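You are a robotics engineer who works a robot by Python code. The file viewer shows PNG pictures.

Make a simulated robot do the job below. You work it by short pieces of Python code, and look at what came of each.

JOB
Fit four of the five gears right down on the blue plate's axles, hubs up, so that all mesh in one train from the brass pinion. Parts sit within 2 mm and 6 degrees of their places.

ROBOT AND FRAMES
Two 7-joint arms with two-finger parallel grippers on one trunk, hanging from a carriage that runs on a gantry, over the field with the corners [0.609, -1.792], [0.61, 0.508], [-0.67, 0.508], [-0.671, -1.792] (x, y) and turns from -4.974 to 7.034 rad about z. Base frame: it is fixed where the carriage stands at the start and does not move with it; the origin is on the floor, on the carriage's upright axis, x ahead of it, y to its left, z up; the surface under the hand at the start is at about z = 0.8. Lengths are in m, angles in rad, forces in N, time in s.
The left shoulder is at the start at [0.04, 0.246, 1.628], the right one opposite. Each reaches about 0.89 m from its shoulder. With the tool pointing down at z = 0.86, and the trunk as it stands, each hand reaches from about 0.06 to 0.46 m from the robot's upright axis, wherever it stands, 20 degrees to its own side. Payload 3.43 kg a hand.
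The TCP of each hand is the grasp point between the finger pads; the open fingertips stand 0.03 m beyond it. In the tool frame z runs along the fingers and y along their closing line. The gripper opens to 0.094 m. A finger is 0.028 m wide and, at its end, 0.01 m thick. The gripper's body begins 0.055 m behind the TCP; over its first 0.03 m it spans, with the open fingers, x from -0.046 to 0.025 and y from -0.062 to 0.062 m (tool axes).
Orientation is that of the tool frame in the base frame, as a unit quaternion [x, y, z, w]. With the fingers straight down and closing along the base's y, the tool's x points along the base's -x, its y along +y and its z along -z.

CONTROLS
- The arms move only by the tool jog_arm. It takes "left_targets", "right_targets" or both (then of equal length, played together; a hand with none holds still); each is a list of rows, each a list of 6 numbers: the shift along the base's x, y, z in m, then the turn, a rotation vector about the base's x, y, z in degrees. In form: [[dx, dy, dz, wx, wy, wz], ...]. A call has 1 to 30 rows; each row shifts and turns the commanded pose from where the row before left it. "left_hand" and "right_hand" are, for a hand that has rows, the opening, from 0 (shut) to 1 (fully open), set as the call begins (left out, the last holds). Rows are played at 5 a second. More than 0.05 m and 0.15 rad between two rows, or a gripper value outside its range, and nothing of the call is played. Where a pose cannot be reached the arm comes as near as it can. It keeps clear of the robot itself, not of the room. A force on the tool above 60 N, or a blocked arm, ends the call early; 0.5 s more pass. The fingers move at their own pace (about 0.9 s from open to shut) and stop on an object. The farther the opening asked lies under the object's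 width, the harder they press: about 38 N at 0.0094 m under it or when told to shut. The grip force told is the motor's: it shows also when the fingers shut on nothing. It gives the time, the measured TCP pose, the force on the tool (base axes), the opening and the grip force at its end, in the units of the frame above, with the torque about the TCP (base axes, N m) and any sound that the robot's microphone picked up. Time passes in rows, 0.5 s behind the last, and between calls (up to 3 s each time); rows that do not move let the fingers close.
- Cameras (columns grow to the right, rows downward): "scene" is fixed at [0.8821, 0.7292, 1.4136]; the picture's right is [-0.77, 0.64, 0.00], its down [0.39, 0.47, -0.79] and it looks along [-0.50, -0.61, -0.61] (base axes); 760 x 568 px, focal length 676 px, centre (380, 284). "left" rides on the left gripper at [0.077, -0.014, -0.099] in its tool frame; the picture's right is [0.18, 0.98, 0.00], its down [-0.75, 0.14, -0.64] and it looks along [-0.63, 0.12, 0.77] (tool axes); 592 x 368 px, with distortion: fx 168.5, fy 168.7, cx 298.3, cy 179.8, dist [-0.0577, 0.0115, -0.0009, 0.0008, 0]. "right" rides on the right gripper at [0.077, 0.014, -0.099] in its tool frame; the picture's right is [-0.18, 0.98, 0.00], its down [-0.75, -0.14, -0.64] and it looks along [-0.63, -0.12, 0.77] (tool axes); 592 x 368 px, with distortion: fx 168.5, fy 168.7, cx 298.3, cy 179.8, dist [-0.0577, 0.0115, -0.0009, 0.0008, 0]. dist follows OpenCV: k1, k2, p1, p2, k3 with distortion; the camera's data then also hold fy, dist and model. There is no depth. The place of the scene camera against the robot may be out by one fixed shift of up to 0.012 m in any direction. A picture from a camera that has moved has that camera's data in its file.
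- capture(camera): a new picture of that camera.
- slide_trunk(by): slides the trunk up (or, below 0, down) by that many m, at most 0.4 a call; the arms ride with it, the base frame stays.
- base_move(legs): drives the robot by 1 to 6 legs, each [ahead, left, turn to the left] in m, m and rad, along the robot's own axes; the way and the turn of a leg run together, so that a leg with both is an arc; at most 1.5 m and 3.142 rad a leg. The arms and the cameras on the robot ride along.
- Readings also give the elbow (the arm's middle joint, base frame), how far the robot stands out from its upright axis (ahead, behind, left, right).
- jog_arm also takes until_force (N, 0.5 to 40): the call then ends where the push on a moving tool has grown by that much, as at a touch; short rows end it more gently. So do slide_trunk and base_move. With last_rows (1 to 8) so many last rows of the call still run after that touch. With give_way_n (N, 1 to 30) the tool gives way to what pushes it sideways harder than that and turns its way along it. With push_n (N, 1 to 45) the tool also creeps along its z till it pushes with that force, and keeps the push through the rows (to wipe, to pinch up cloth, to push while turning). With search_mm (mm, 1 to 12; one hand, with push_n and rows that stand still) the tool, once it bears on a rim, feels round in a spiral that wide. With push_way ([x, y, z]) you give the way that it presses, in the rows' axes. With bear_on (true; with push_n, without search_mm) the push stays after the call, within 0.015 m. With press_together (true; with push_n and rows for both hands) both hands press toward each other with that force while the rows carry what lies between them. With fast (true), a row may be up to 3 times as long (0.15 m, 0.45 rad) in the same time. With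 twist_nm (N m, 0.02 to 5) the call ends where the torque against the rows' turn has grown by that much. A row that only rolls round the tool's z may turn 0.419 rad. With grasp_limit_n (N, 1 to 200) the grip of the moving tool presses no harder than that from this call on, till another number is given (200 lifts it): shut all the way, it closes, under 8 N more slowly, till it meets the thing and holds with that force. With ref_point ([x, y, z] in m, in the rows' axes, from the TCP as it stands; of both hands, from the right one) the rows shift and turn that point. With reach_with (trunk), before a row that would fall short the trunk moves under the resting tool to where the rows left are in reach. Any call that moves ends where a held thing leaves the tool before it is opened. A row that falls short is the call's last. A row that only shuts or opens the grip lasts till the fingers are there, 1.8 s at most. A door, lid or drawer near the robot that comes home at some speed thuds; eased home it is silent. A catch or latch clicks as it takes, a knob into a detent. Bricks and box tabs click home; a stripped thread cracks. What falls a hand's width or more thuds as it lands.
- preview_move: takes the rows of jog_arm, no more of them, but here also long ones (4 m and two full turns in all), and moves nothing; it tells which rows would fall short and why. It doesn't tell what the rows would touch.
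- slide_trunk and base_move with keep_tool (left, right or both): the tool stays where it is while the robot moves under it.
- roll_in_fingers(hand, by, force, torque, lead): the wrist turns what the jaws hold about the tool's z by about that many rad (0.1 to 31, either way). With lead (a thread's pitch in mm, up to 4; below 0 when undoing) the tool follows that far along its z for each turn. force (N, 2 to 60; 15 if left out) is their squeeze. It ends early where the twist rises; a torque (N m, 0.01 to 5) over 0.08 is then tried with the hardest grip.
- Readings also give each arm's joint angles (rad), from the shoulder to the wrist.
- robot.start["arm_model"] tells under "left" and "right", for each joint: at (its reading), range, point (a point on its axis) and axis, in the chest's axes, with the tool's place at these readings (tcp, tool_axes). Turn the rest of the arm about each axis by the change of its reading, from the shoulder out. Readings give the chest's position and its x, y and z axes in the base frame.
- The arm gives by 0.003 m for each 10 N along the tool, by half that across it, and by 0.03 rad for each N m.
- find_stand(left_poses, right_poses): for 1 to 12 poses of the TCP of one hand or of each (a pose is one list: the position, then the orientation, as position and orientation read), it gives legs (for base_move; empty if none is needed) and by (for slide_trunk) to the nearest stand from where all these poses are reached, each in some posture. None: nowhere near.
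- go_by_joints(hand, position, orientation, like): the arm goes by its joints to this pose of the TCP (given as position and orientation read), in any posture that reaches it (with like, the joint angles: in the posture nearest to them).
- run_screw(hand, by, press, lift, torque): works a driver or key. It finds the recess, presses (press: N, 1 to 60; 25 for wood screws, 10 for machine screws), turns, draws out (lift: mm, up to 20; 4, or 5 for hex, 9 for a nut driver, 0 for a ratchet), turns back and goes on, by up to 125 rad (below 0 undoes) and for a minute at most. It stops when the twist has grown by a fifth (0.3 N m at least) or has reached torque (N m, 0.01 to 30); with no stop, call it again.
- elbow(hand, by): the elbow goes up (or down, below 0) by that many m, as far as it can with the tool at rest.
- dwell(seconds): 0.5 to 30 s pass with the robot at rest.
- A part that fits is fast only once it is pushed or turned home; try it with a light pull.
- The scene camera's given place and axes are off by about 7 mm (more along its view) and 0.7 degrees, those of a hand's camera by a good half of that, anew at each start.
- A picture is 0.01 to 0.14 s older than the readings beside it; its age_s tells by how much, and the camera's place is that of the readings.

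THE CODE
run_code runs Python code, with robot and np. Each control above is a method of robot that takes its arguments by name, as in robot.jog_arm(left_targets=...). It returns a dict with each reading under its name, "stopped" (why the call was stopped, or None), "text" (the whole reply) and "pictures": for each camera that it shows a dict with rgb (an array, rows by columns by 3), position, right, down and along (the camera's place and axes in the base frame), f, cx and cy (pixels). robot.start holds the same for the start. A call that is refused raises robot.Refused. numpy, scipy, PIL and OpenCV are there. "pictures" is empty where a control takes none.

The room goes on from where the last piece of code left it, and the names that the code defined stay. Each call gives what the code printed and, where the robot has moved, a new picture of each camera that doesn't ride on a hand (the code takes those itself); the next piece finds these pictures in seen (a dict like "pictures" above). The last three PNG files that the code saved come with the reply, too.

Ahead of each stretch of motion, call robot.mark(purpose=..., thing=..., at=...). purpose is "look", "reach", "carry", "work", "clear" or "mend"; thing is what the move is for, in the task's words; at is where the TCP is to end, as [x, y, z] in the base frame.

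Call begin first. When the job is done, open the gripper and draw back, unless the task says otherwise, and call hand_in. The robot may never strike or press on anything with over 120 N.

Request:
begin()

```text
The code runs in /workdir/runs/start0.
clock: 0.0
left_position: [0.2705, 0.2834, 1.1657]
left_orientation: [-0.001, 1.0, 0.0, 0.0]
left_wrist_force: [-0.1, -1.0, -0.1]
left_torque: [0.0, 0.01, 0.0]
left_finger_gap: 0.094
left_finger_force: 0.1
left_joint angles: [-0.473, -0.021, 0.094, 2.25, 0.117, -1.778, -0.208]
left_elbow: [-0.0872, 0.2401, 1.3143]
right_position: [0.3894, 0.0294, 1.1152]
right_orientation: [0.0, 1.0, 0.0, -0.001]
right_wrist_force: [-0.3, -0.5, -0.1]
right_torque: [0.0, -0.02, 0.02]
right_finger_gap: 0.0938
right_finger_force: 0.0
right_joint angles: [0.124, -0.094, -0.663, 1.52, 0.019, -1.676, 0.651]
right_elbow: [0.106, -0.1945, 1.2982]
trunk travel left (down, up): [-0.781, 0.0]
robot x, y, heading: [0.0011, 0.0011, 0.004]
stands out: [0.445, 0.151, 0.346, 0.309]
chest position: [-0.0003, -0.0004, 1.6287]
chest axes: [[1.0, 0.0, 0.0], [0.0, 1.0, 0.0], [0.0, 0.0, 1.0]]
at 0 s; pictures: scene
```

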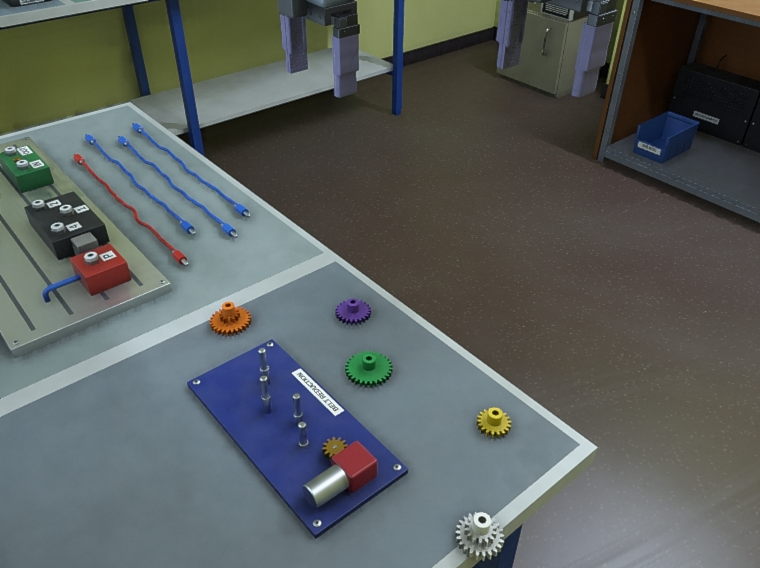

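```python
from PIL import Image
import cv2
print(robot.start.keys())
print(robot.start['pictures'].keys())
P={}
for c in ['scene','left','right']:
    r=robot.capture(camera=c)
    p=r['pictures'][c]
    P[c]=p
    print(c,{k:v for k,v in p.items() if k!='rgb'})
Image.fromarray(P['scene']['rgb']).crop((160,270,620,568)).resize((1610,1043),Image.LANCZOS).save('s.png')
Image.fromarray(P['left']['rgb']).resize((1184,736),Image.LANCZOS).save('l.png')
Image.fromarray(P['right']['rgb']).resize((1184,736),Image.LANCZOS).save('r.png')
print(robot.start['arm_model'])
```

```text
dict_keys(['stopped', 'text', 'clock', 'left_position', 'left_orientation', 'left_wrist_force', 'left_torque', 'left_finger_gap', 'left_finger_force', 'left_joint angles', 'left_elbow', 'right_position', 'right_orientation', 'right_wrist_force', 'right_torque', 'right_finger_gap', 'right_finger_force', 'right_joint angles', 'right_elbow', 'trunk travel left (down, up)', 'robot x, y, heading', 'stands out', 'chest position', 'chest axes', 'pictures', 'arm_model'])
dict_keys(['scene', 'right', 'left'])
scene {'position': array([0.8821, 0.7292, 1.4136]), 'right': array([-0.7705,  0.6374,  0.    ]), 'down': array([ 0.39  ,  0.4714, -0.791 ]), 'along': array([-0.5042, -0.6095, -0.6118]), 'f': 675.6, 'cx': 380.0, 'cy': 284.0, 'age_s': 0.086}
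left {'position': array([0.1915, 0.2708, 1.2636]), 'right': array([-1.846e-01,  9.828e-01,  6.000e-04]), 'down': array([0.7533, 0.1411, 0.6423]), 'along': array([ 0.6312,  0.1191, -0.7665]), 'f': 168.5, 'cx': 298.3, 'cy': 179.8, 'fy': 168.7, 'dist': array([-0.0577,  0.0115, -0.0009,  0.0008,  0.    ]), 'model': 'radial', 'age_s': 0.095}
right {'position': array([0.3139, 0.0428, 1.2158]), 'right': array([1.831e-01, 9.831e-01, 4.000e-04]), 'down': array([ 0.7534, -0.1406,  0.6424]), 'along': array([ 0.6315, -0.1173, -0.7664]), 'f': 168.5, 'cx': 298.3, 'cy': 179.8, 'fy': 168.7, 'dist': array([-0.0577,  0.0115, -0.0009,  0.0008,  0.    ]), 'model': 'radial', 'age_s': 0.085}
{'left': {'at': [-0.47246, -0.02129, 0.0946, 2.24938, 0.11694, -1.77849, -0.20822], 'range': [[-1.15192, 2.96706], [-0.40143, 2.56563], [-2.56563, 2.56563], [0.03491, 2.51327], [-1.46608, 1.46608], [-2.00713, 2.00713], [-3.00197, 3.00197]], 'point': [[0.04, 0.1732, 0.0], [0.04, 0.2462, 0.0], [-0.0062, 0.244, -0.0905], [-0.0865, 0.2419, -0.3158], [0.1958, 0.2678, -0.2885], [0.2706, 0.2837, -0.2723], [0.2706, 0.2837, -0.3273]], 'axis': [[0.0, -1.0, 0.0], [0.8905, 0.0, -0.4551], [0.455, 0.0213, 0.8903], [0.0938, -0.9953, -0.0241], [-0.2017, -0.0427, 0.9785], [0.2069, -0.9784, 0.0], [-0.0001, 0.0, 1.0]], 'slides': [False, False, False, False, False, False, False], 'tcp': [0.2706, 0.2837, -0.4623], 'tool_axes': [[-1.0, -0.0001, -0.0001], [-0.0001, 1.0, 0.0], [0.0001, 0.0, -1.0]]}, 'right': {'at': [0.12357, -0.09477, -0.66375, 1.52088, 0.0192, -1.67639, 0.65031], 'range': [[-1.15192, 2.96706], [-0.40143, 2.56563], [-2.56563, 2.56563], [0.03491, 2.51327], [-1.46608, 1.46608], [-2.00713, 2.00713], [-3.00197, 3.00197]], 'point': [[0.04, -0.1732, 0.0], [0.04, -0.2462, 0.0], [0.0525, -0.2366, -0.1004], [0.1058, -0.195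, -0.3298], [0.3291, -0.0182, -0.3311], [0.3909, 0.0288, -0.3229], [0.391, 0.0288, -0.3779]], 'axis': [[0.0, -1.0, 0.0], [-0.9924, 0.0, -0.1233], [0.1227, 0.0946, -0.9879], [0.6206, -0.7841, 0.002], [0.0839, 0.0638, -0.9944], [0.6054, -0.7959, 0.0], [0.0, 0.0, -1.0]], 'slides': [False, False, False, False, False, False, False], 'tcp': [0.391, 0.0288, -0.5129], 'tool_axes': [[-1.0, 0.0, 0.0], [0.0, 1.0, 0.0], [0.0, 0.0, -1.0]]}}
at 0 s; pictures: s.png, l.png, r.png
```

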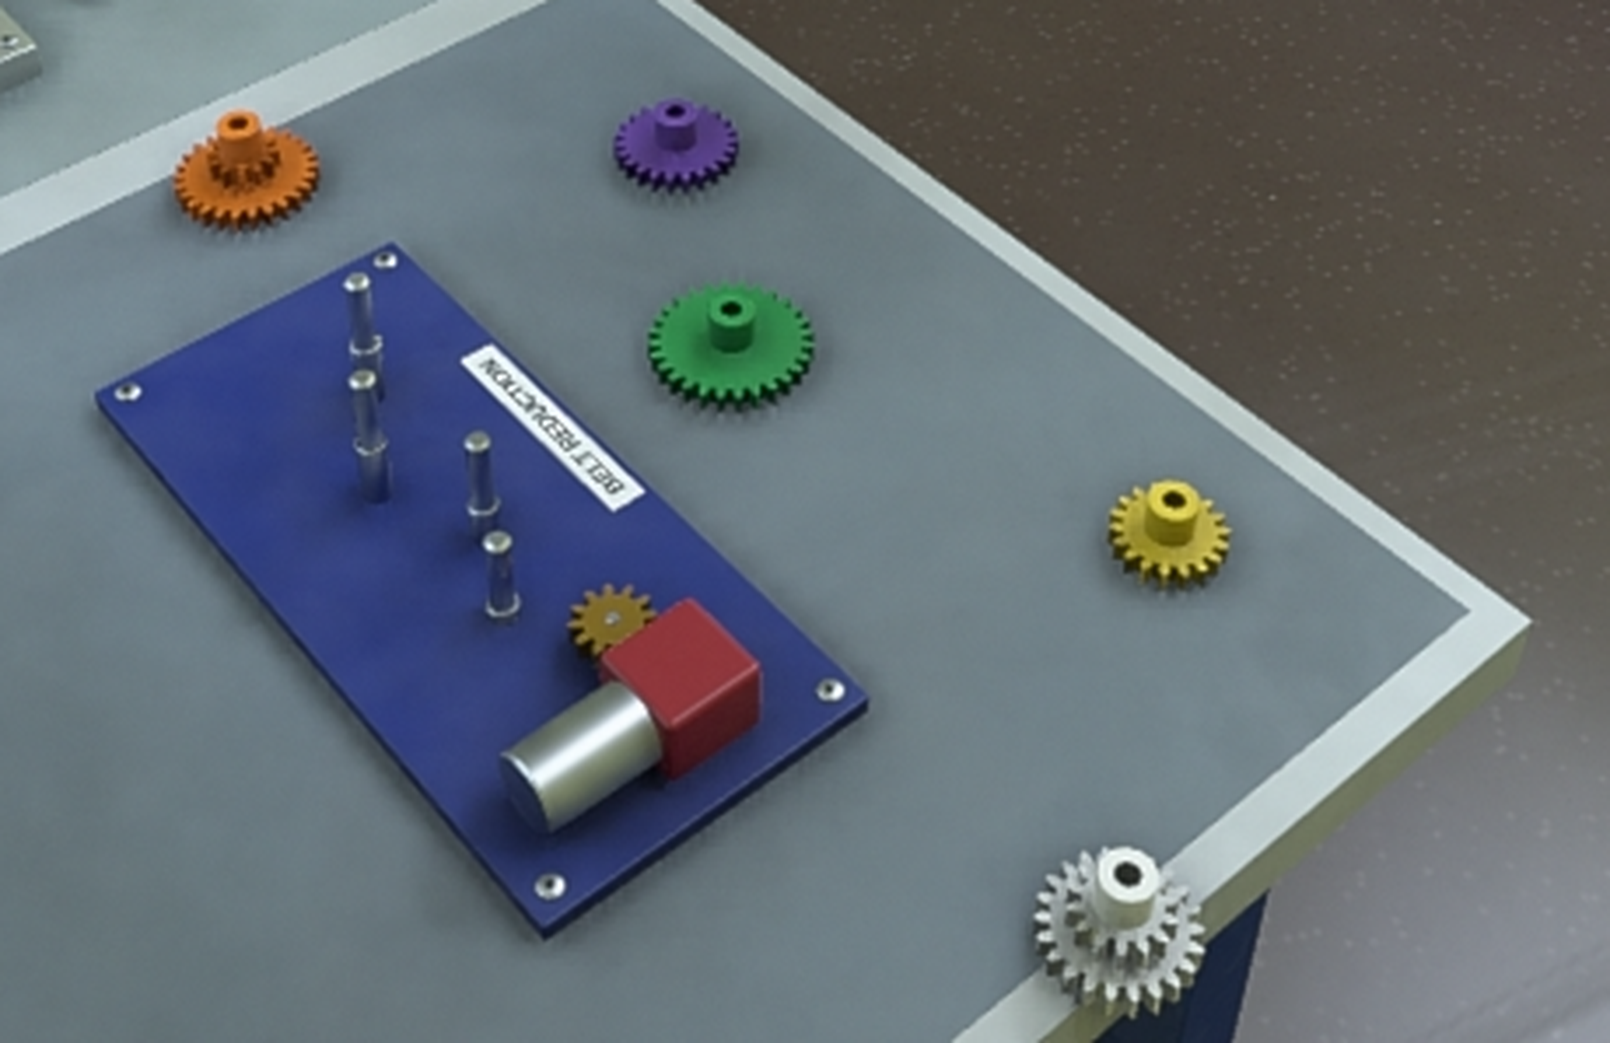

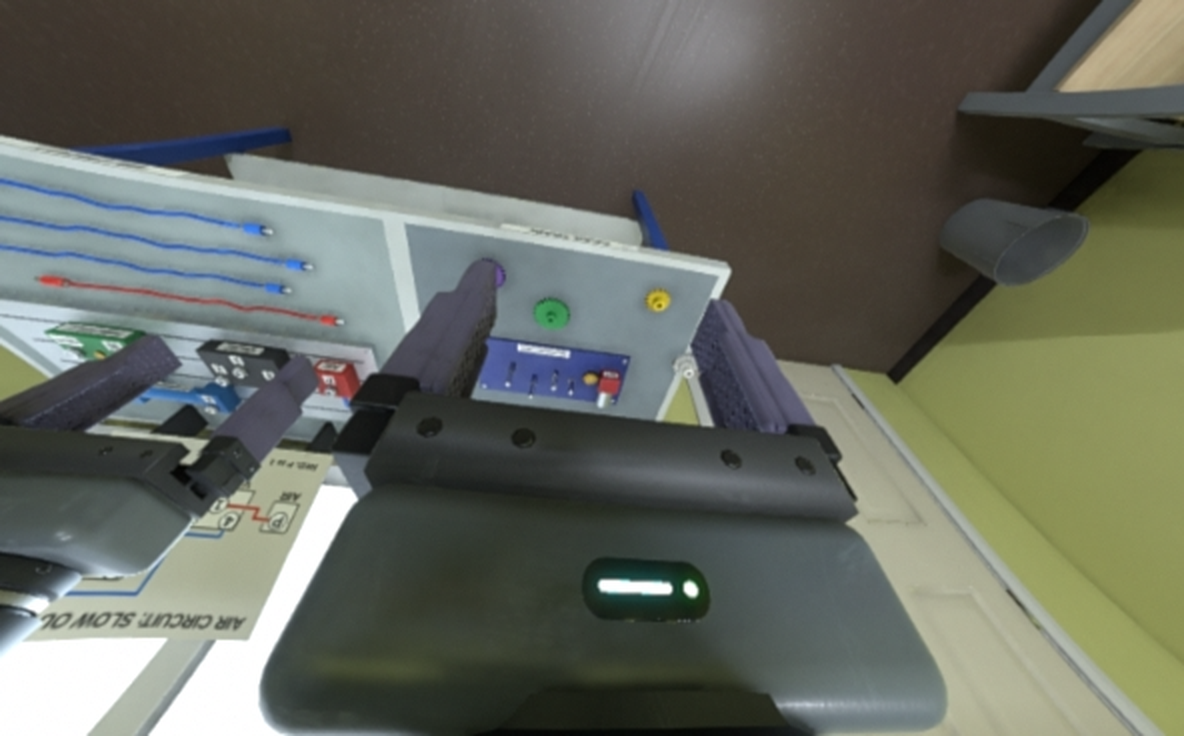

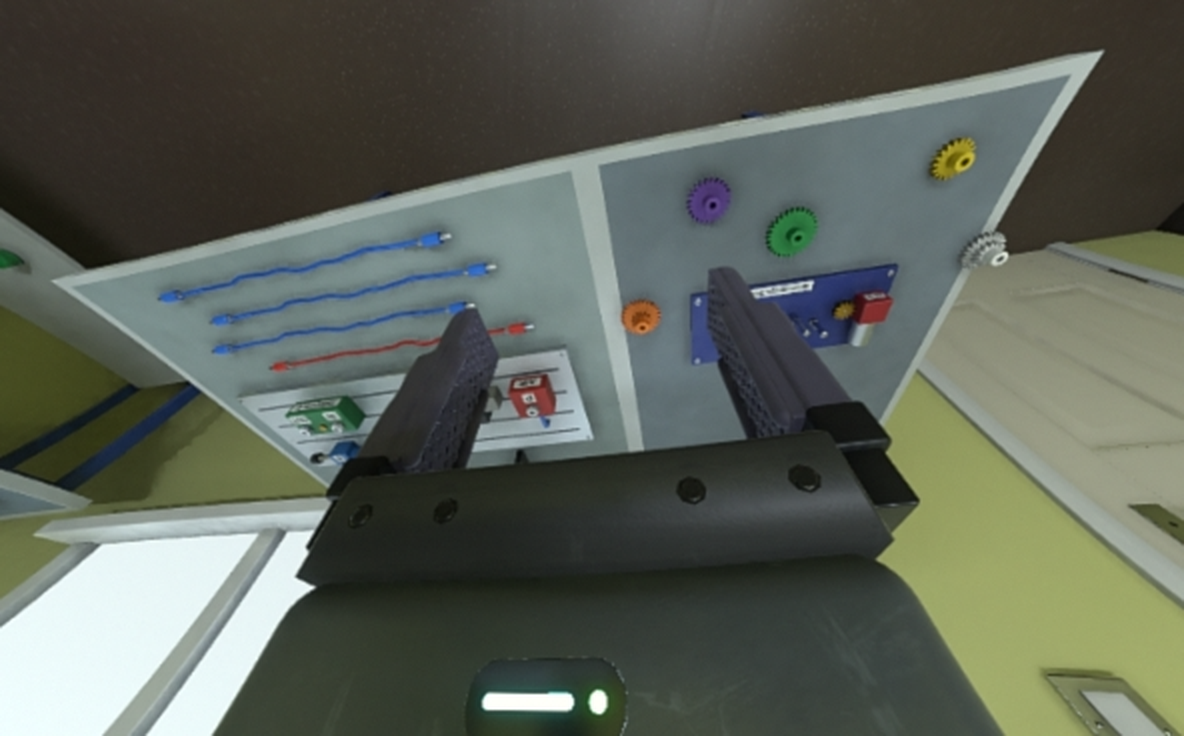

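```python
def cap(c,n=8):
    acc=None
    for i in range(n):
        p=robot.capture(camera=c)['pictures'][c]
        a=p['rgb'].astype(float)
        acc=a if acc is None else acc+a
    q=dict(p); q['img']=acc/n
    return q
def zoom(p,box,s,name,grid=True,gamma=1.0):
    img=p['img'] if 'img' in p else p['rgb'].astype(float)
    x0,y0,x1,y1=box
    a=np.clip(img[y0:y1,x0:x1],0,255)
    a=255*(a/255)**gamma
    z=cv2.resize(a.astype(np.float32),None,fx=s,fy=s,interpolation=cv2.INTER_CUBIC)
    z=np.ascontiguousarray(np.clip(z,0,255).astype(np.uint8))
    if grid:
        st=10 if s>=5 else 20
        for x in range((x0//st+1)*st,x1,st):
            X=int((x-x0+0.5)*s); cv2.line(z,(X,0),(X,8),(255,255,0),1); cv2.putText(z,str(x),(X-12,20),0,0.4,(255,255,0),1)
        for y in range((y0//st+1)*st,y1,st):
            Y=int((y-y0+0.5)*s); cv2.line(z,(0,Y),(8,Y),(255,255,0),1); cv2.putText(z,str(y),(10,Y+4),0,0.4,(255,255,0),1)
    if name: Image.fromarray(z).save(name)
    return z
S0=cap('scene',16); L0=cap('left',12); R0=cap('right',12)
print(robot.capture(camera='scene')['text'])
zoom(S0,(235,335,375,475),8,'a.png')
g=[zoom(S0,(x-32,y-32,x+32,y+32),8,None) for x,y in [(230,319),(353,311),(369,368),(494,422),(480,535),(335,448)]]
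Image.fromarray(np.vstack([np.hstack(g[:3]),np.hstack(g[3:])])).save('b.png')
```

```text
taken
at 0 s; pictures: a.png, b.png
```

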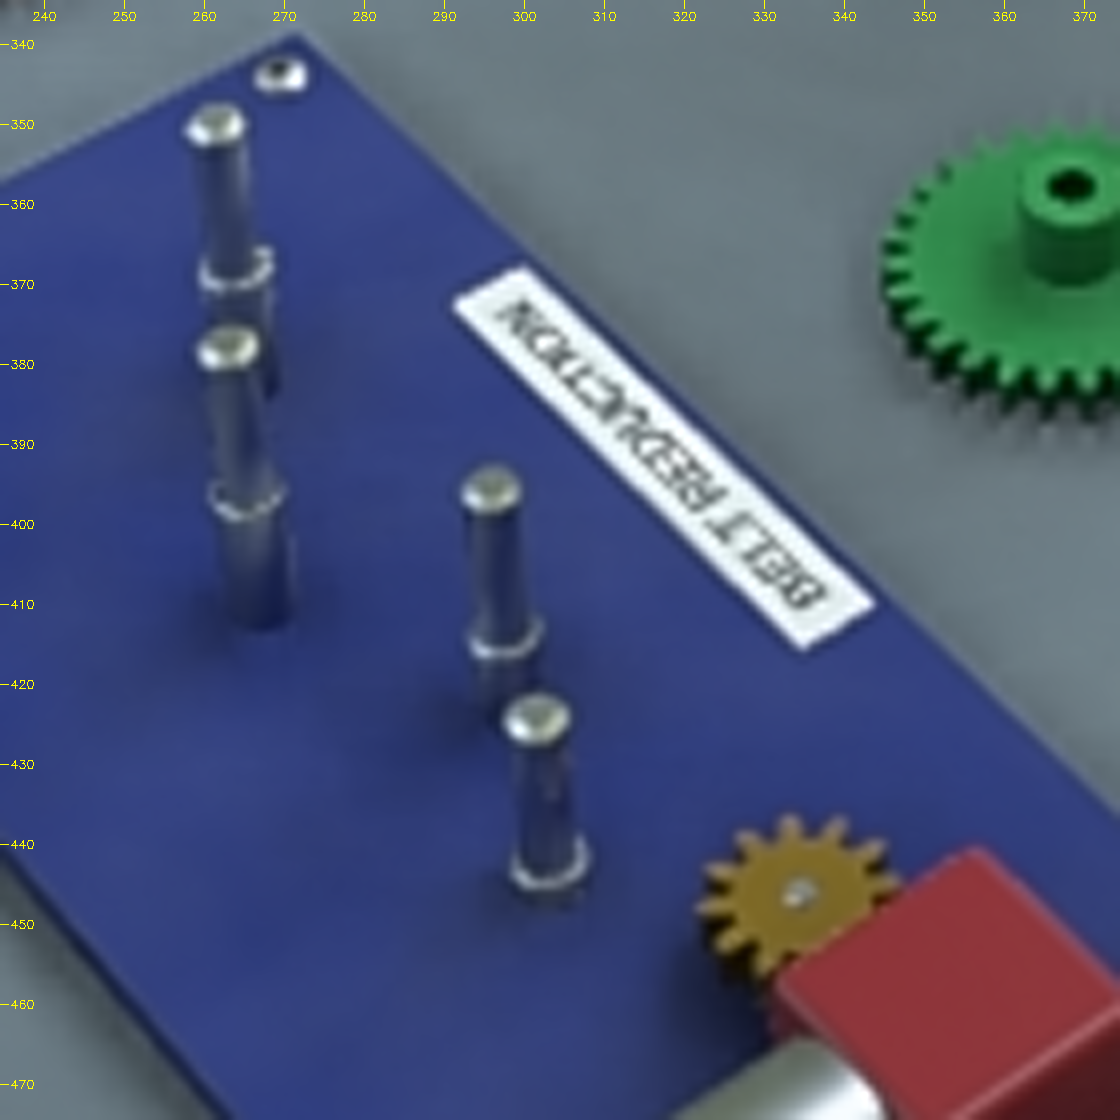

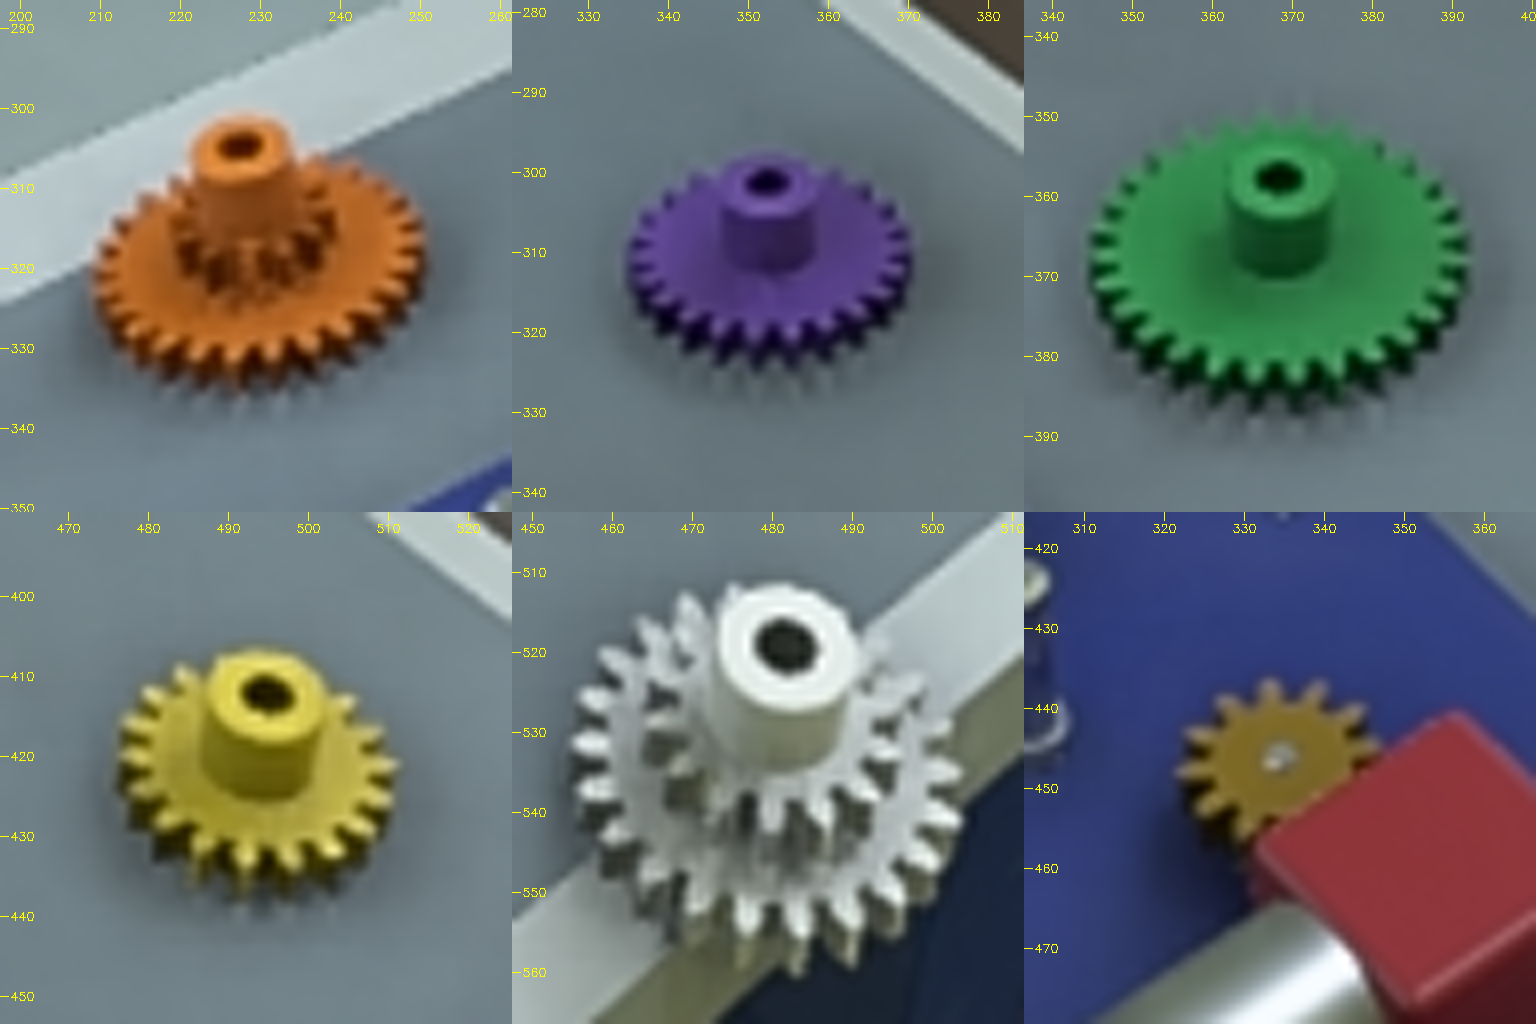

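```python
from scipy.spatial.transform import Rotation as Rot
from scipy.optimize import least_squares
def camR(p):
    R=np.array([p['right'],p['down'],p['along']],float)
    u,s,vt=np.linalg.svd(R); return u@vt
def Kd(p):
    K=np.array([[p['f'],0,p['cx']],[0,p.get('fy',p['f']),p['cy']],[0,0,1.]])
    return K,np.array(p.get('dist',np.zeros(5)),float)
def proj(p,X):
    X=np.atleast_2d(np.array(X,float)); c=(X-p['position'])@camR(p).T
    x=c[:,0]/c[:,2]; y=c[:,1]/c[:,2]
    K,d=Kd(p); r2=x*x+y*y; k=1+d[0]*r2+d[1]*r2**2+d[4]*r2**3
    xd=x*k+2*d[2]*x*y+d[3]*(r2+2*x*x); yd=y*k+d[2]*(r2+2*y*y)+2*d[3]*x*y
    return np.c_[K[0,0]*xd+K[0,2],K[1,1]*yd+K[1,2]]
def ray(p,uv):
    K,d=Kd(p)
    n=cv2.undistortPointsIter(np.array(uv,float).reshape(-1,1,2),K,d,None,None,(3,100,1e-10)).reshape(-1,2)
    v=np.c_[n,np.ones(len(n))]@camR(p); return v/np.linalg.norm(v,axis=1)[:,None]
def onz(p,uv,z):
    v=ray(p,uv); t=(z-p['position'][2])/v[:,2]; return p['position']+v*t[:,None]
np.set_printoptions(precision=4,suppress=True,linewidth=150)
for n,uv,z in [('orange',(227.3,304.7),.835),('purple',(352.3,301.2),.825),('green',(368.3,357.7),.825),('yellow',(494.8,412.3),.825),('white',(481.6,519.2),.835),('pin',(334.4,446.2),.82),('a1',(303,442.5),.81),('a2',(297.5,413.8),.82),('a3',(265.2,396.4),.83),('a4',(264,367.8),.83)]:
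    print(n,onz(S0,uv,z))
zoom(L0,(230,120,360,210),10,'a.png')
zoom(R0,(300,60,520,190),7,'b.png')
```

```text
orange [[0.5927 0.0568 0.835 ]]
purple [[0.4512 0.1484 0.825 ]]
green [[0.5041 0.2494 0.825 ]]
yellow [[0.4487 0.4112 0.825 ]]
white [[0.5662 0.5013 0.835 ]]
pin [[0.6166 0.3299 0.82  ]]
a1 [[0.6362 0.2966 0.81  ]]
a2 [[0.6216 0.2654 0.82  ]]
a3 [[0.64   0.2273 0.83  ]]
a4 [[0.6161 0.1863 0.83  ]]
at 0 s; pictures: a.png, b.png
```

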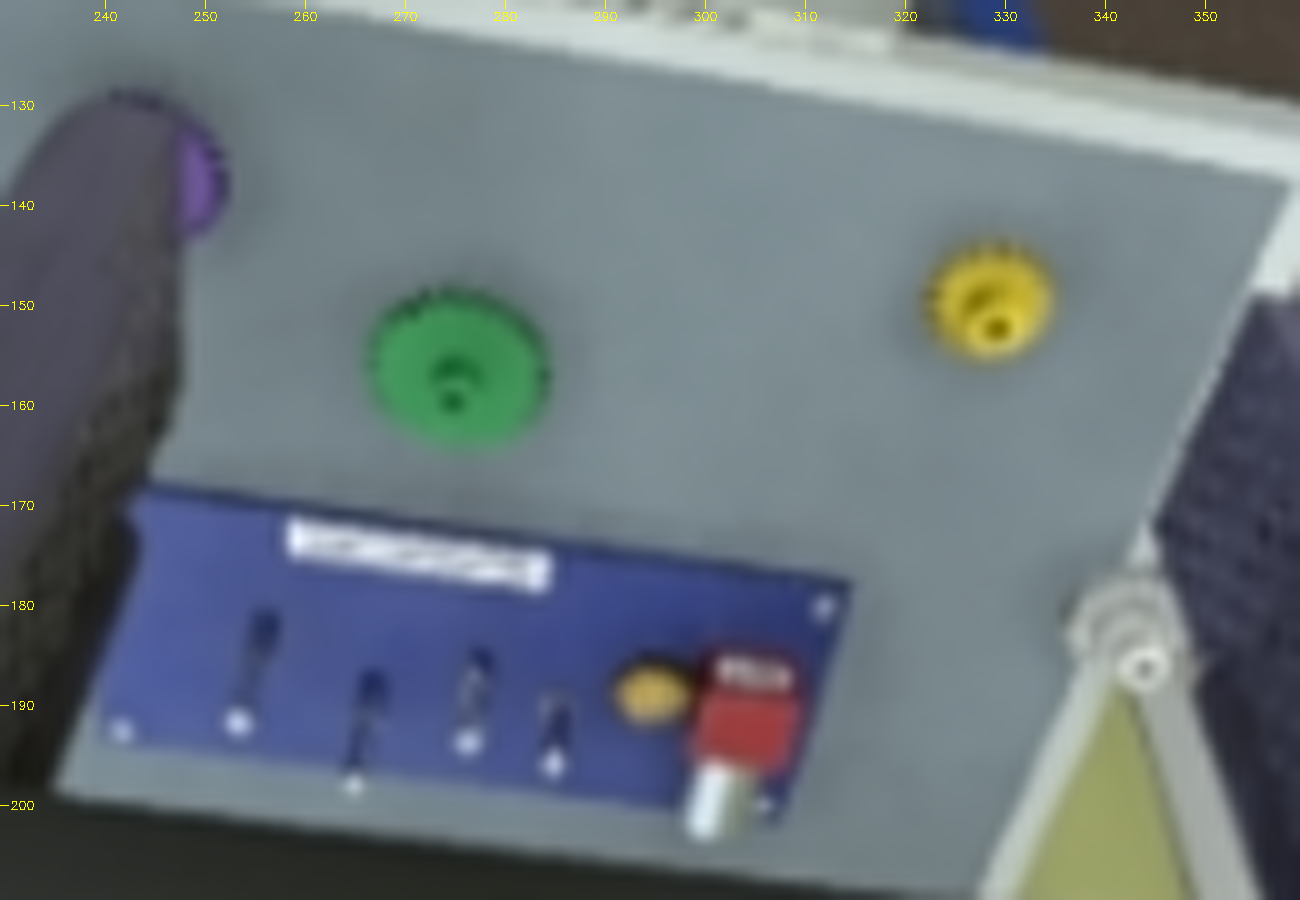

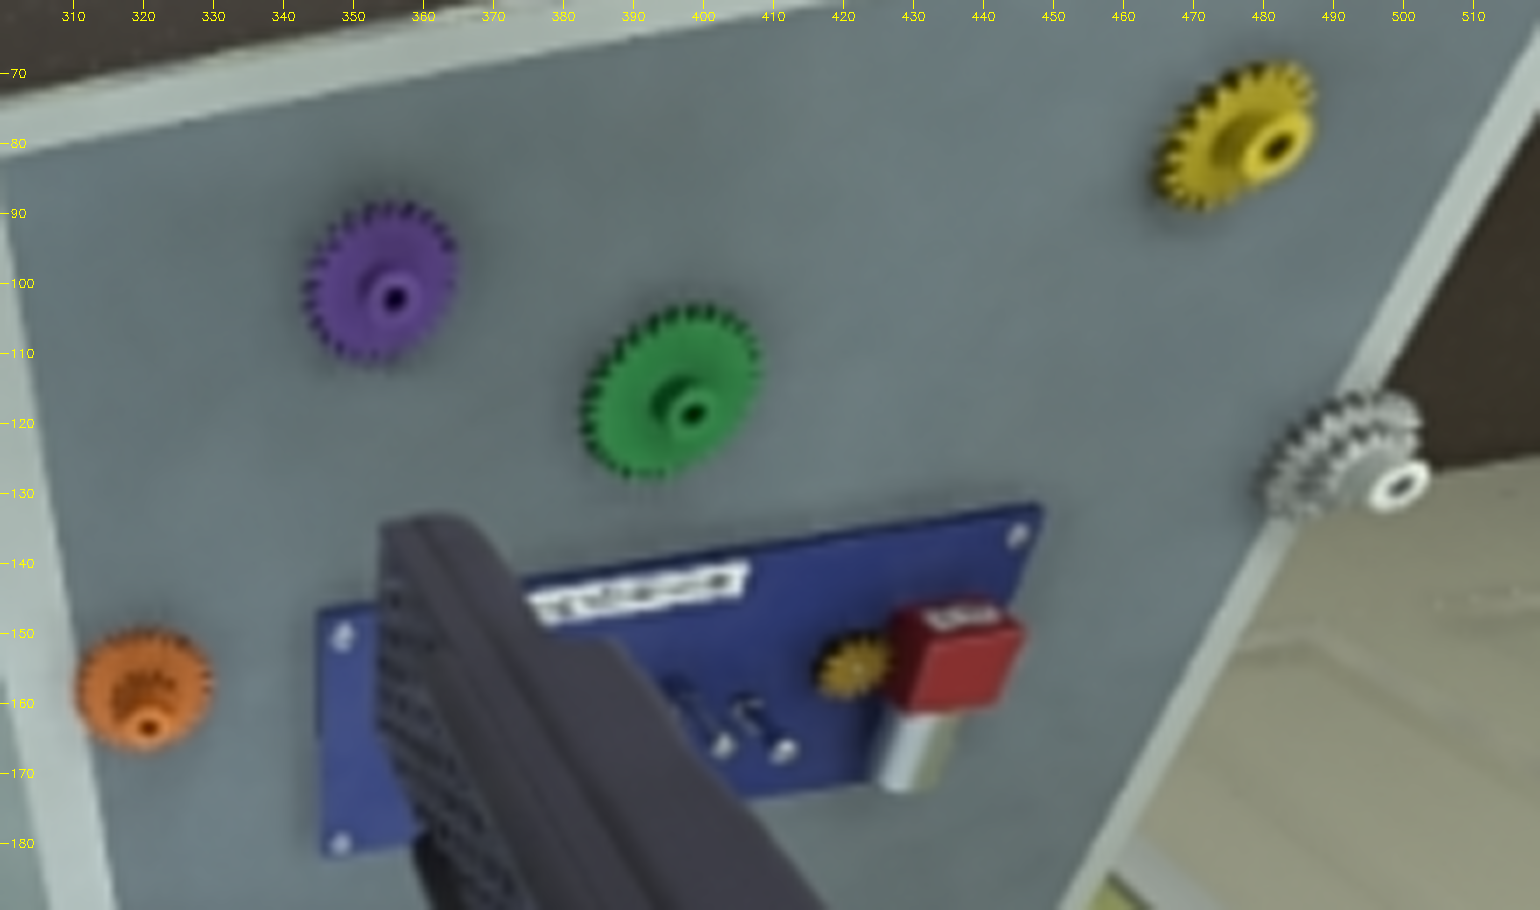

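```python
st=robot.start
def tag(p,cam,r):
    p['cam']=cam
    if cam!='scene':
        p['tp']=np.array(r[cam+'_position']); p['tR']=Rot.from_quat(r[cam+'_orientation']).as_matrix()
    return p
tag(S0,'scene',st);tag(L0,'left',st);tag(R0,'right',st)
def corr(p,e):
    # e: shift (cam axes), rotvec (cam axes)
    R=camR(p); q=dict(p)
    q['position']=np.array(p['position'])+R.T@e[:3]
    R2=Rot.from_rotvec(e[3:6]).as_matrix()@R
    q['right'],q['down'],q['along']=R2
    return q
obs=[]
for n,uv in dict(orange=(229.6-2.1,304.7),purple=(352.3,301.2),green=(368.3,357.7),yellow=(494.8,412.3),white=(481.6,519.2),pin=(334.4,446.1),a4=(261.4,349.8),a3=(263.1,377.6),a2=(295.9,395.6),a1=(301.6,424.1),sA=(269.6,343.9),sB=(195.8,381.6),sC=(396.8,466.7),sD=(316.6,522.8)).items(): obs.append((S0,n,uv))
for n,uv in dict(green=(274.8,159.7),yellow=(329.1,152.3),white=(343.9,186.2),a4=(253.3,191.7),a3=(264.9,197.9),a2=(276.3,193.6),a1=(284.8,195.8),pin=(294.7,189.0),sC=(311.9,180.1),sB=(241.7,192.6)).items(): obs.append((L0,n,uv))
for n,uv in dict(purple=(355.9,102.1),green=(398.5,118.5),yellow=(481.9,80.5),white=(499.5,128.9),orange=(320.8,163.4),a2=(402.8,165.9),a1=(411.5,166.6),pin=(421.9,154.9),sC=(444.9,135.8),sA=(348.5,150.4),sB=(348.2,179.9)).items(): obs.append((R0,n,uv))
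def bundle(obs,extra=None,verbose=True):
    names=sorted({o[1] for o in obs}); cams=['scene','left','right']
    x0=np.zeros(18+3*len(names))
    for i,n in enumerate(names):
        o=[o for o in obs if o[1]==n][0]; x0[18+3*i:21+3*i]=onz(o[0],o[2],.82)[0]
    def un(x): return {c:x[6*i:6*i+6] for i,c in enumerate(cams)},{n:x[18+3*i:21+3*i] for i,n in enumerate(names)}
    def f(x):
        E,X=un(x); r=[]; cache={}
        for o in obs:
            p,n,uv=o[:3]
            if id(p) not in cache: cache[id(p)]=corr(p,E[p['cam']])
            r+=list((proj(cache[id(p)],X[n])[0]-uv)/(o[3] if len(o)>3 else 0.3))
        r+=list(E['scene'][:3]/.007)+list(E['scene'][3:]/.01)
        for c in cams[1:]: r+=list(E[c][:3]/.003)+list(E[c][3:]/.006)
        for a,b in [('sA','sB'),('sA','sC'),('sA','sD'),('green','purple'),('green','yellow'),('white','orange'),('a3','a4')]:
            r.append((X[a][2]-X[b][2])/.0003)
        if extra: r+=extra(E,X)
        return np.array(r)
    s=least_squares(f,x0,x_scale=0.001); E,X=un(s.x)
    sd=np.sqrt(np.diag(np.linalg.inv(s.jac.T@s.jac))); Es,Xs=un(sd)
    if verbose:
        print('cost',s.cost,len(s.fun))
        for c in cams: print(c,E[c],Es[c])
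        for n in names: print(n,X[n],Xs[n])
    return E,X,s
E,X,s=bundle(obs)
ch=['pin','a1','a2','a3','a4']
for a,b in zip(ch,ch[1:]): print(a,b,np.linalg.norm((X[a]-X[b])[:2]))
def topdown(p,c,z,half=.04,n=500):
    g=np.linspace(-half,half,n); xx,yy=np.meshgrid(g,-g)
    W=np.c_[c[0]+xx.ravel(),c[1]+yy.ravel(),np.full(n*n,z)]
    uv=proj(p,W).astype(np.float32)
    img=p['img'] if 'img' in p else p['rgb']
    return np.ascontiguousarray(np.clip(cv2.remap(img.astype(np.float32),uv[:,0].reshape(n,n),uv[:,1].reshape(n,n),cv2.INTER_CUBIC),0,255).astype(np.uint8))
Sc=corr(S0,E['scene'])
ims=[]
for n,dz in [('orange',.026),('purple',.016),('green',.016),('yellow',.016),('white',.026),('pin',.001)]:
    t=topdown(Sc,X[n],X[n][2]-dz)
    for r in (10,20,30): cv2.circle(t,(250,250),int(r*6.25),(255,0,0),1)
    ims.append(t)
Image.fromarray(np.vstack([np.hstack(ims[:3]),np.hstack(ims[3:])])).save('b.png')
```

```text
cost 8.166570164750674 95
scene [ 0.0025 -0.0011  0.0014  0.0008 -0.0064  0.003 ] [0.0042 0.0044 0.006  0.0045 0.0042 0.0043]
left [-0.0008  0.0021 -0.0054  0.0044  0.0023 -0.0063] [0.0025 0.0025 0.0023 0.0046 0.0042 0.004 ]
right [ 0.0014 -0.002   0.0055 -0.0011  0.001   0.0057] [0.0026 0.0025 0.0024 0.0044 0.0038 0.0036]
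a1 [0.6289 0.3007 0.8403] [0.0036 0.0027 0.0044]
a2 [0.6144 0.2696 0.8497] [0.0035 0.0026 0.0044]
a3 [0.6324 0.2317 0.86  ] [0.0036 0.0026 0.0043]
a4 [0.6095 0.1913 0.86  ] [0.0035 0.0026 0.0043]
green [0.494  0.2499 0.8199] [0.003  0.0025 0.0046]
orange [0.5828 0.0561 0.8291] [0.0034 0.0029 0.0046]
pin [0.6097 0.3339 0.8197] [0.0035 0.0028 0.0046]
purple [0.4403 0.1485 0.8199] [0.0028 0.0025 0.0047]
sA [0.5691 0.136  0.8061] [0.0034 0.0027 0.0047]
sB [0.6762 0.1363 0.8061] [0.0039 0.0028 0.0047]
sC [0.5679 0.3903 0.806 ] [0.0034 0.0029 0.0047]
sD [0.6751 0.3907 0.8061] [0.0039 0.003  0.0047]
white [0.5565 0.5027 0.8291] [0.0034 0.0034 0.0046]
yellow [0.4379 0.4126 0.8199] [0.0029 0.003  0.0046]
pin a1 0.03829103934873841
a1 a2 0.03428543018120298
a2 a3 0.042030311981301596
a3 a4 0.046451696000016814
at 0 s; pictures: b.png
```

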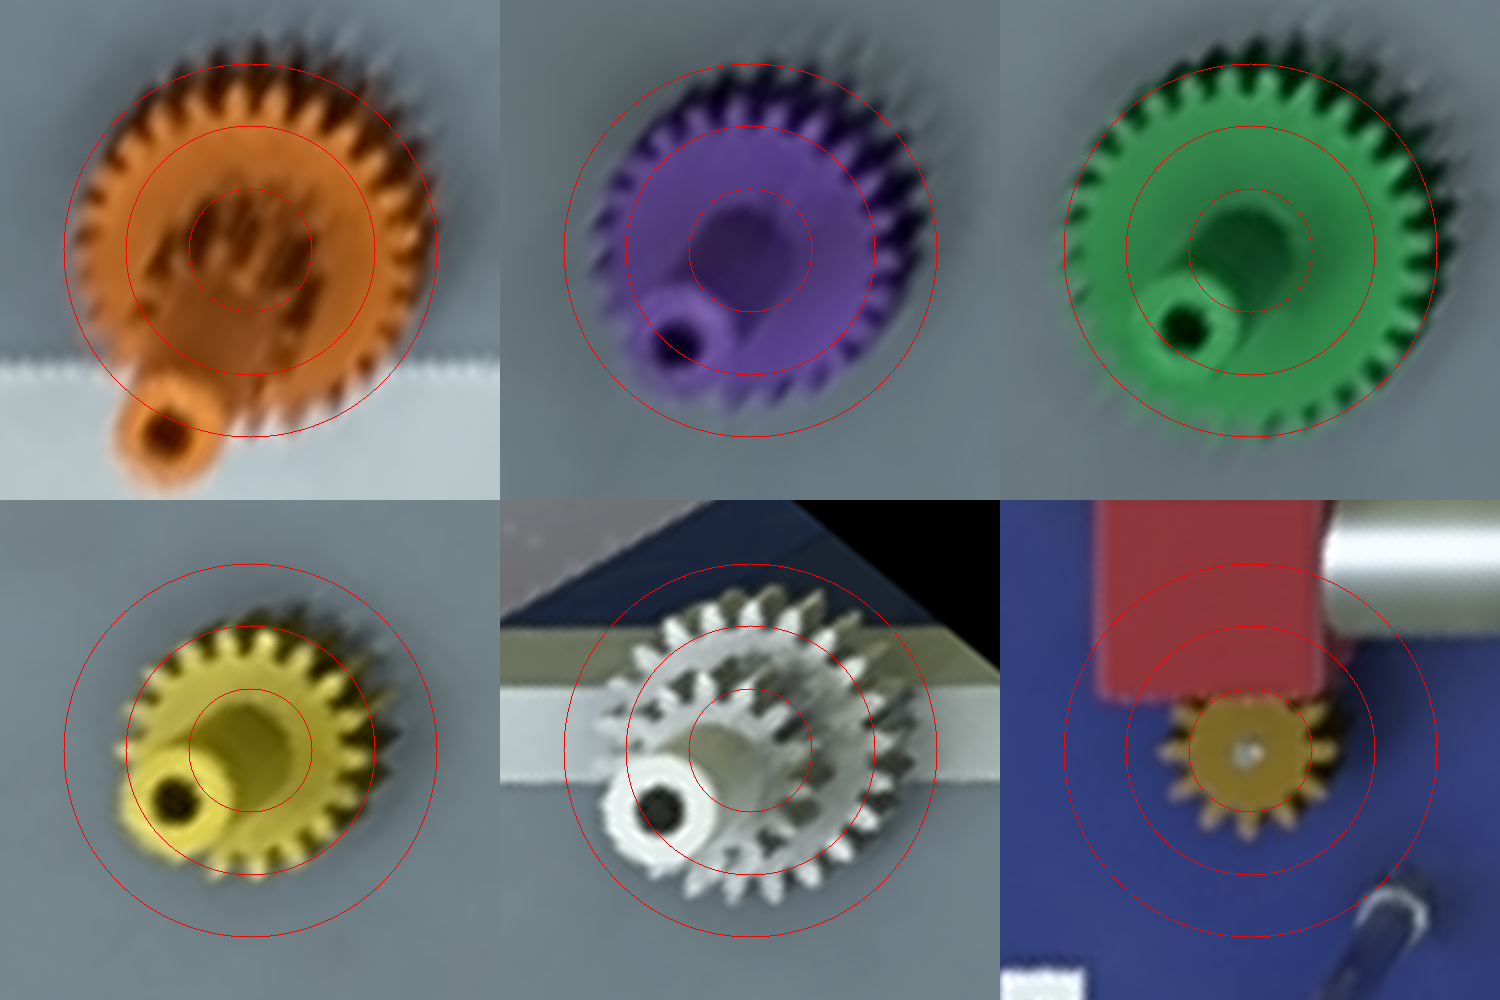

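```python
from scipy.ndimage import map_coordinates
def ring(p,c,z,r,n=720):
    a=np.arange(n)*2*np.pi/n
    uv=proj(p,np.c_[c[0]+r*np.cos(a),c[1]+r*np.sin(a),np.full(n,z)])
    return a,np.stack([map_coordinates(p['img'][...,k],[uv[:,1],uv[:,0]],order=3,mode='nearest') for k in range(3)],1)
for n,dz,r in [('orange',.026,.026),('orange',.016,.012),('purple',.016,.0235),('green',.016,.028),('yellow',.016,.018),('white',.026,.022),('white',.016,.014),('pin',.001,.012)]:
    a,v=ring(Sc,X[n],X[n][2]-dz,r); v=v.max(1) if n!='pin' else v[:,1]-v[:,2]
    w=(1+np.cos(a-np.radians(50 if n!='pin' else 270)))/2
    v=(v-np.average(v,weights=w))*w
    Ns=np.arange(8,34,.1); F=np.array([np.sum(v*np.exp(1j*N*a)) for N in Ns]); N=Ns[np.argmax(abs(F))]
    Nr=round(N); ph=np.angle(np.sum(v*np.exp(1j*Nr*a)))/Nr
    print(n,r,'N',round(N,1),'phase',np.degrees(ph).round(1))
def Q(yaw): return (Rot.from_euler('z',yaw,degrees=True)*Rot.from_quat([0,1,0,0]))
poses=[[*X[n][:2],z,*Q(-90).as_quat()] for n,z in [('orange',.845),('white',.845),('green',.835),('yellow',.835),('a1',.86),('a3',.87),('a4',.87),('a1',.95)]]
print(robot.find_stand(left_poses=[[float(v) for v in p] for p in poses]))
# shoulders
for n,uv in dict(a1=(302.8,441.6),a2=(297.4,413.2),a3=(265.1,396.0),a4=(263.7,367.5)).items():
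    zs=np.arange(.8,.85,.0002); d=np.linalg.norm(proj(Sc,np.c_[np.tile(X[n][:2],(len(zs),1)),zs])-uv,axis=1); print(n,zs[d.argmin()],d.min())
```

```text
orange 0.026 N 23.9 phase 5.2
orange 0.012 N 11.1 phase -10.3
purple 0.0235 N 22.0 phase -3.4
green 0.028 N 27.0 phase 3.1
yellow 0.018 N 17.0 phase -4.1
white 0.022 N 21.0 phase 3.6
white 0.014 N 13.0 phase -12.7
pin 0.012 N 12.1 phase -0.4
{'stopped': None, 'text': 'legs: [[0.075, 0.0, 0.0]]\nby: -0.4', 'legs': [[0.075, 0.0, 0.0]], 'by': -0.4, 'pictures': {}}
a1 0.8107999999999989 0.4655762235296271
a2 0.8203999999999978 0.2985125645908691
a3 0.8299999999999967 0.6176027777084965
a4 0.8305999999999967 0.18927722722535764
at 0 s; pictures: scene
```

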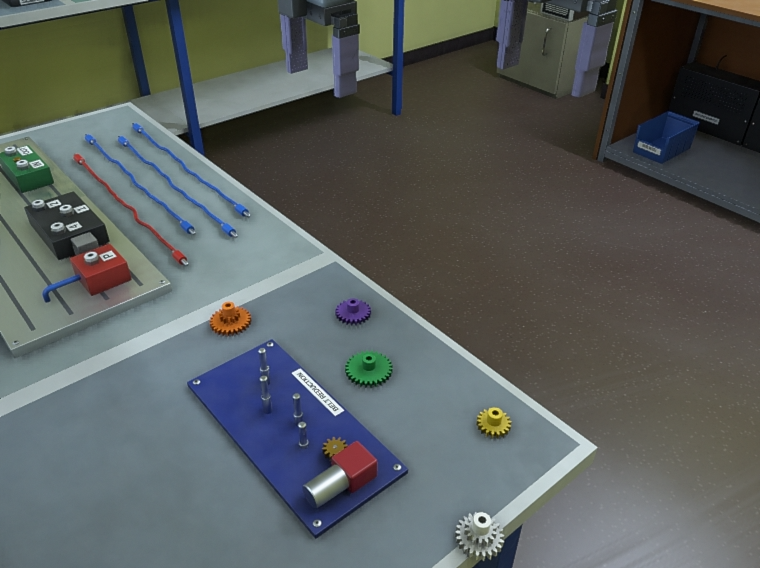

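```python
import time
def outline(N,rp,ph,sh):
    ad,de,wt,wp,wr=sh
    pts=[]
    loc=np.array([(rp-de,-wr),(rp,-wp),(rp+ad,-wt),(rp+ad,wt),(rp,wp),(rp-de,wr)])
    a=ph+np.arange(N)*2*np.pi/N
    c,s_=np.cos(a)[:,None],np.sin(a)[:,None]
    return np.c_[(c*loc[:,0]-s_*loc[:,1]).ravel(),(s_*loc[:,0]+c*loc[:,1]).ravel()]
def circ(r,n=40):
    a=np.arange(n)*2*np.pi/n; return np.c_[r*np.cos(a),r*np.sin(a)]
def render(p,box,layers,ss=6,sig=0.7):
    # layers: (outline xy, z0, z1, origin, R)
    x0,y0,x1,y1=box; W,H=(x1-x0),(y1-y0)
    lab=np.zeros((H*ss,W*ss,3),np.uint8); lab[...,1:]=128
    def P2(Xw): return np.round((((proj(p,Xw)-[x0,y0])+.5)*ss-.5)*16).astype(np.int32)
    for k,(o,z0,z1,org,Rm) in enumerate(layers):
        T=np.c_[o,np.full(len(o),z1)]@Rm.T+org; t=P2(T)
        if z1>z0:
            B=np.c_[o,np.full(len(o),z0)]@Rm.T+org; b=P2(B)
            d=np.roll(o,-1,0)-o; nr=np.c_[d[:,1],-d[:,0],0*d[:,0]]; nr/=np.linalg.norm(nr,axis=1)[:,None]+1e-12; nr=nr@Rm.T
            v=p['position']-T
            for i in np.argsort(-np.linalg.norm(v,axis=1)):
                if nr[i]@v[i]>0:
                    j=(i+1)%len(o)
                    cv2.fillConvexPoly(lab,np.array([t[i],t[j],b[j],b[i]]),(2*k+1,int(128+100*nr[i,0]),int(128+100*nr[i,1])),8,4)
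        cv2.fillPoly(lab,[t],(2*k+2,128,128),8,4)
    F=[]
    def dn(m): return cv2.resize(cv2.GaussianBlur(m.astype(np.float32),(0,0),sig*ss),(W,H),interpolation=cv2.INTER_AREA)
    yy,xx=np.mgrid[-1:1:H*1j,-1:1:W*1j]
    for l in range(2*len(layers)+1):
        m=lab[...,0]==l
        if l%2==1 and layers[l//2][2]<=layers[l//2][1]: continue
        f=dn(m); F.append(f)
        if l%2: F+= [dn(m*(lab[...,1]-128.)/100),dn(m*(lab[...,2]-128.)/100)]
        else: F+=[f*xx,f*yy]
        if l==0: F+=[f*(xx**2+yy**2)]
    return np.stack(F,-1),lab[...,0]
I3=np.eye(3)
def glayers(g):
    # origin at hub top centre, mm / deg units in g
    org=np.array([g['x'],g['y'],g['z']])/1000; sh=np.array([g['ad'],g['de'],g['wt'],g['wp'],g['wr']])/1000
    Rm=Rot.from_rotvec(np.radians([g.get('tx',0),g.get('ty',0),0])).as_matrix()
    h=g['h']/1000; t=g['t']/1000; L=[]
    if g.get('N2'):
        lv=g['lv']/1000
        L.append((outline(g['N'],g['rp']/1000,np.radians(g['ph']),sh),-h-lv-t,-h-lv,org,Rm))
        L.append((outline(g['N2'],g['rp2']/1000,np.radians(g['ph2']),sh),-h-lv,-h,org,Rm))
    else: L.append((outline(g['N'],g['rp']/1000,np.radians(g['ph']),sh),-h-t,-h,org,Rm))
    L.append((circ(g['rh']/1000),-h,0,org,Rm)); L.append((circ(g['rb']/1000),0,0,org,Rm))
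    return L
def gbox(p,g,m=4):
    uv=np.vstack([proj(p,np.c_[o,np.full(len(o),z)]@Rm.T+org) for o,z0,z1,org,Rm in glayers(g) for z in (z0,z1)])
    H,W=p['img'].shape[:2]
    return (max(0,int(uv[:,0].min())-m),max(0,int(uv[:,1].min())-m),min(W,int(uv[:,0].max())+m+1),min(H,int(uv[:,1].max())+m+1))
def resid(p,box,layers,mask=None,ss=6,sig=.7,full=False):
    F,lab=render(p,box,layers,ss,sig); x0,y0,x1,y1=box; im=p['img'][y0:y1,x0:x1]
    m=np.ones(im.shape[:2],bool) if mask is None else mask[y0:y1,x0:x1]
    A=F[m].astype(float); C=np.linalg.solve(A.T@A+1e-3*np.eye(A.shape[1]),A.T@im[m])
    if full: return im,F@C,m
    return (A@C-im[m]).ravel()
def gn(fun,g,keys,it=7):
    g=dict(g); r=fun(g)
    for k in range(it):
        J=[]
        for q in keys:
            h=.6 if q in('ph','ph2','tx','ty') else .15
            J.append((fun({**g,q:g[q]+h})-fun({**g,q:g[q]-h}))/(2*h))
        J=np.array(J).T; H=J.T@J; d=-np.linalg.solve(H+1e-4*np.diag(np.diag(H))+1e-6*np.eye(len(keys)),J.T@r)
        best=None
        for al in (1.6,1,.5):
            g2={**g,**{q:g[q]+al*d[i] for i,q in enumerate(keys)}}; r2=fun(g2)
            if best is None or r2@r2<best[0]: best=(r2@r2,g2,r2)
        if best[0]>=r@r: break
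        g,r=best[1:]
    return g,np.sqrt(np.mean(r**2))
def showfit(p,box,layers,mask=None,n=400,sig=.7):
    im,mo,m=resid(p,box,layers,mask,full=True,sig=sig)
    return np.vstack([cv2.resize(np.clip(a,0,255).astype(np.uint8),(n,n),interpolation=cv2.INTER_CUBIC) for a in (im,mo*m[...,None])])
base=dict(ad=2,de=2.5,wt=.6,wp=1.3,wr=1.7,h=16,t=8,lv=10,rh=9,rb=4.2)
G={}
for n,N,ph,N2,ph2 in [('yellow',17,-4.1,0,0),('green',27,3.1,0,0),('orange',24,5.2,11,-10.3),('white',21,3.6,13,-12.7)]:
    G[n]={**base,'x':X[n][0]*1000,'y':X[n][1]*1000,'z':X[n][2]*1000,'N':N,'rp':N*1.05,'ph':ph,'N2':N2,'rp2':N2*1.05,'ph2':ph2}
t0=time.time(); ims=[]
for n in G:
    box=gbox(Sc,G[n]); keys=['x','y','rp','ph','h','t','rh','rb','ad','wp']+(['rp2','ph2','lv'] if G[n]['N2'] else [])
    G[n],e=gn(lambda g:resid(Sc,box,glayers(g)),G[n],keys,5)
    print(n,round(e,2),{k:round(float(G[n][k]),2) for k in keys},time.time()-t0)
    ims.append(showfit(Sc,box,glayers(G[n])))
Image.fromarray(np.hstack(ims)).save('a.png')
```

```text
yellow 13.15 {'x': 437.84, 'y': 412.94, 'rp': 17.67, 'ph': -4.49, 'h': 15.8, 't': 6.54, 'rh': 8.21, 'rb': 3.79, 'ad': 2.11, 'wp': 2.3} 0.7508583068847656
green 9.17 {'x': 493.76, 'y': 249.74, 'rp': 28.17, 'ph': 2.96, 'h': 15.89, 't': 6.63, 'rh': 8.61, 'rb': 3.63, 'ad': 1.65, 'wp': 2.05} 2.6356444358825684
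orange 20.23 {'x': 582.92, 'y': 56.99, 'rp': 25.62, 'ph': 3.97, 'h': 14.13, 't': 7.17, 'rh': 8.07, 'rb': 3.75, 'ad': 2.77, 'wp': 2.42, 'rp2': 10.76, 'ph2': -11.85, 'lv': 10.41} 5.48041844367981
white 33.03 {'x': 556.54, 'y': 503.1, 'rp': 22.04, 'ph': 2.96, 'h': 15.9, 't': 7.23, 'rh': 8.45, 'rb': 3.75, 'ad': 2.27, 'wp': 2.28, 'rp2': 13.55, 'ph2': -13.54, 'lv': 9.8} 9.307497262954712
at 0 s; pictures: a.png
```

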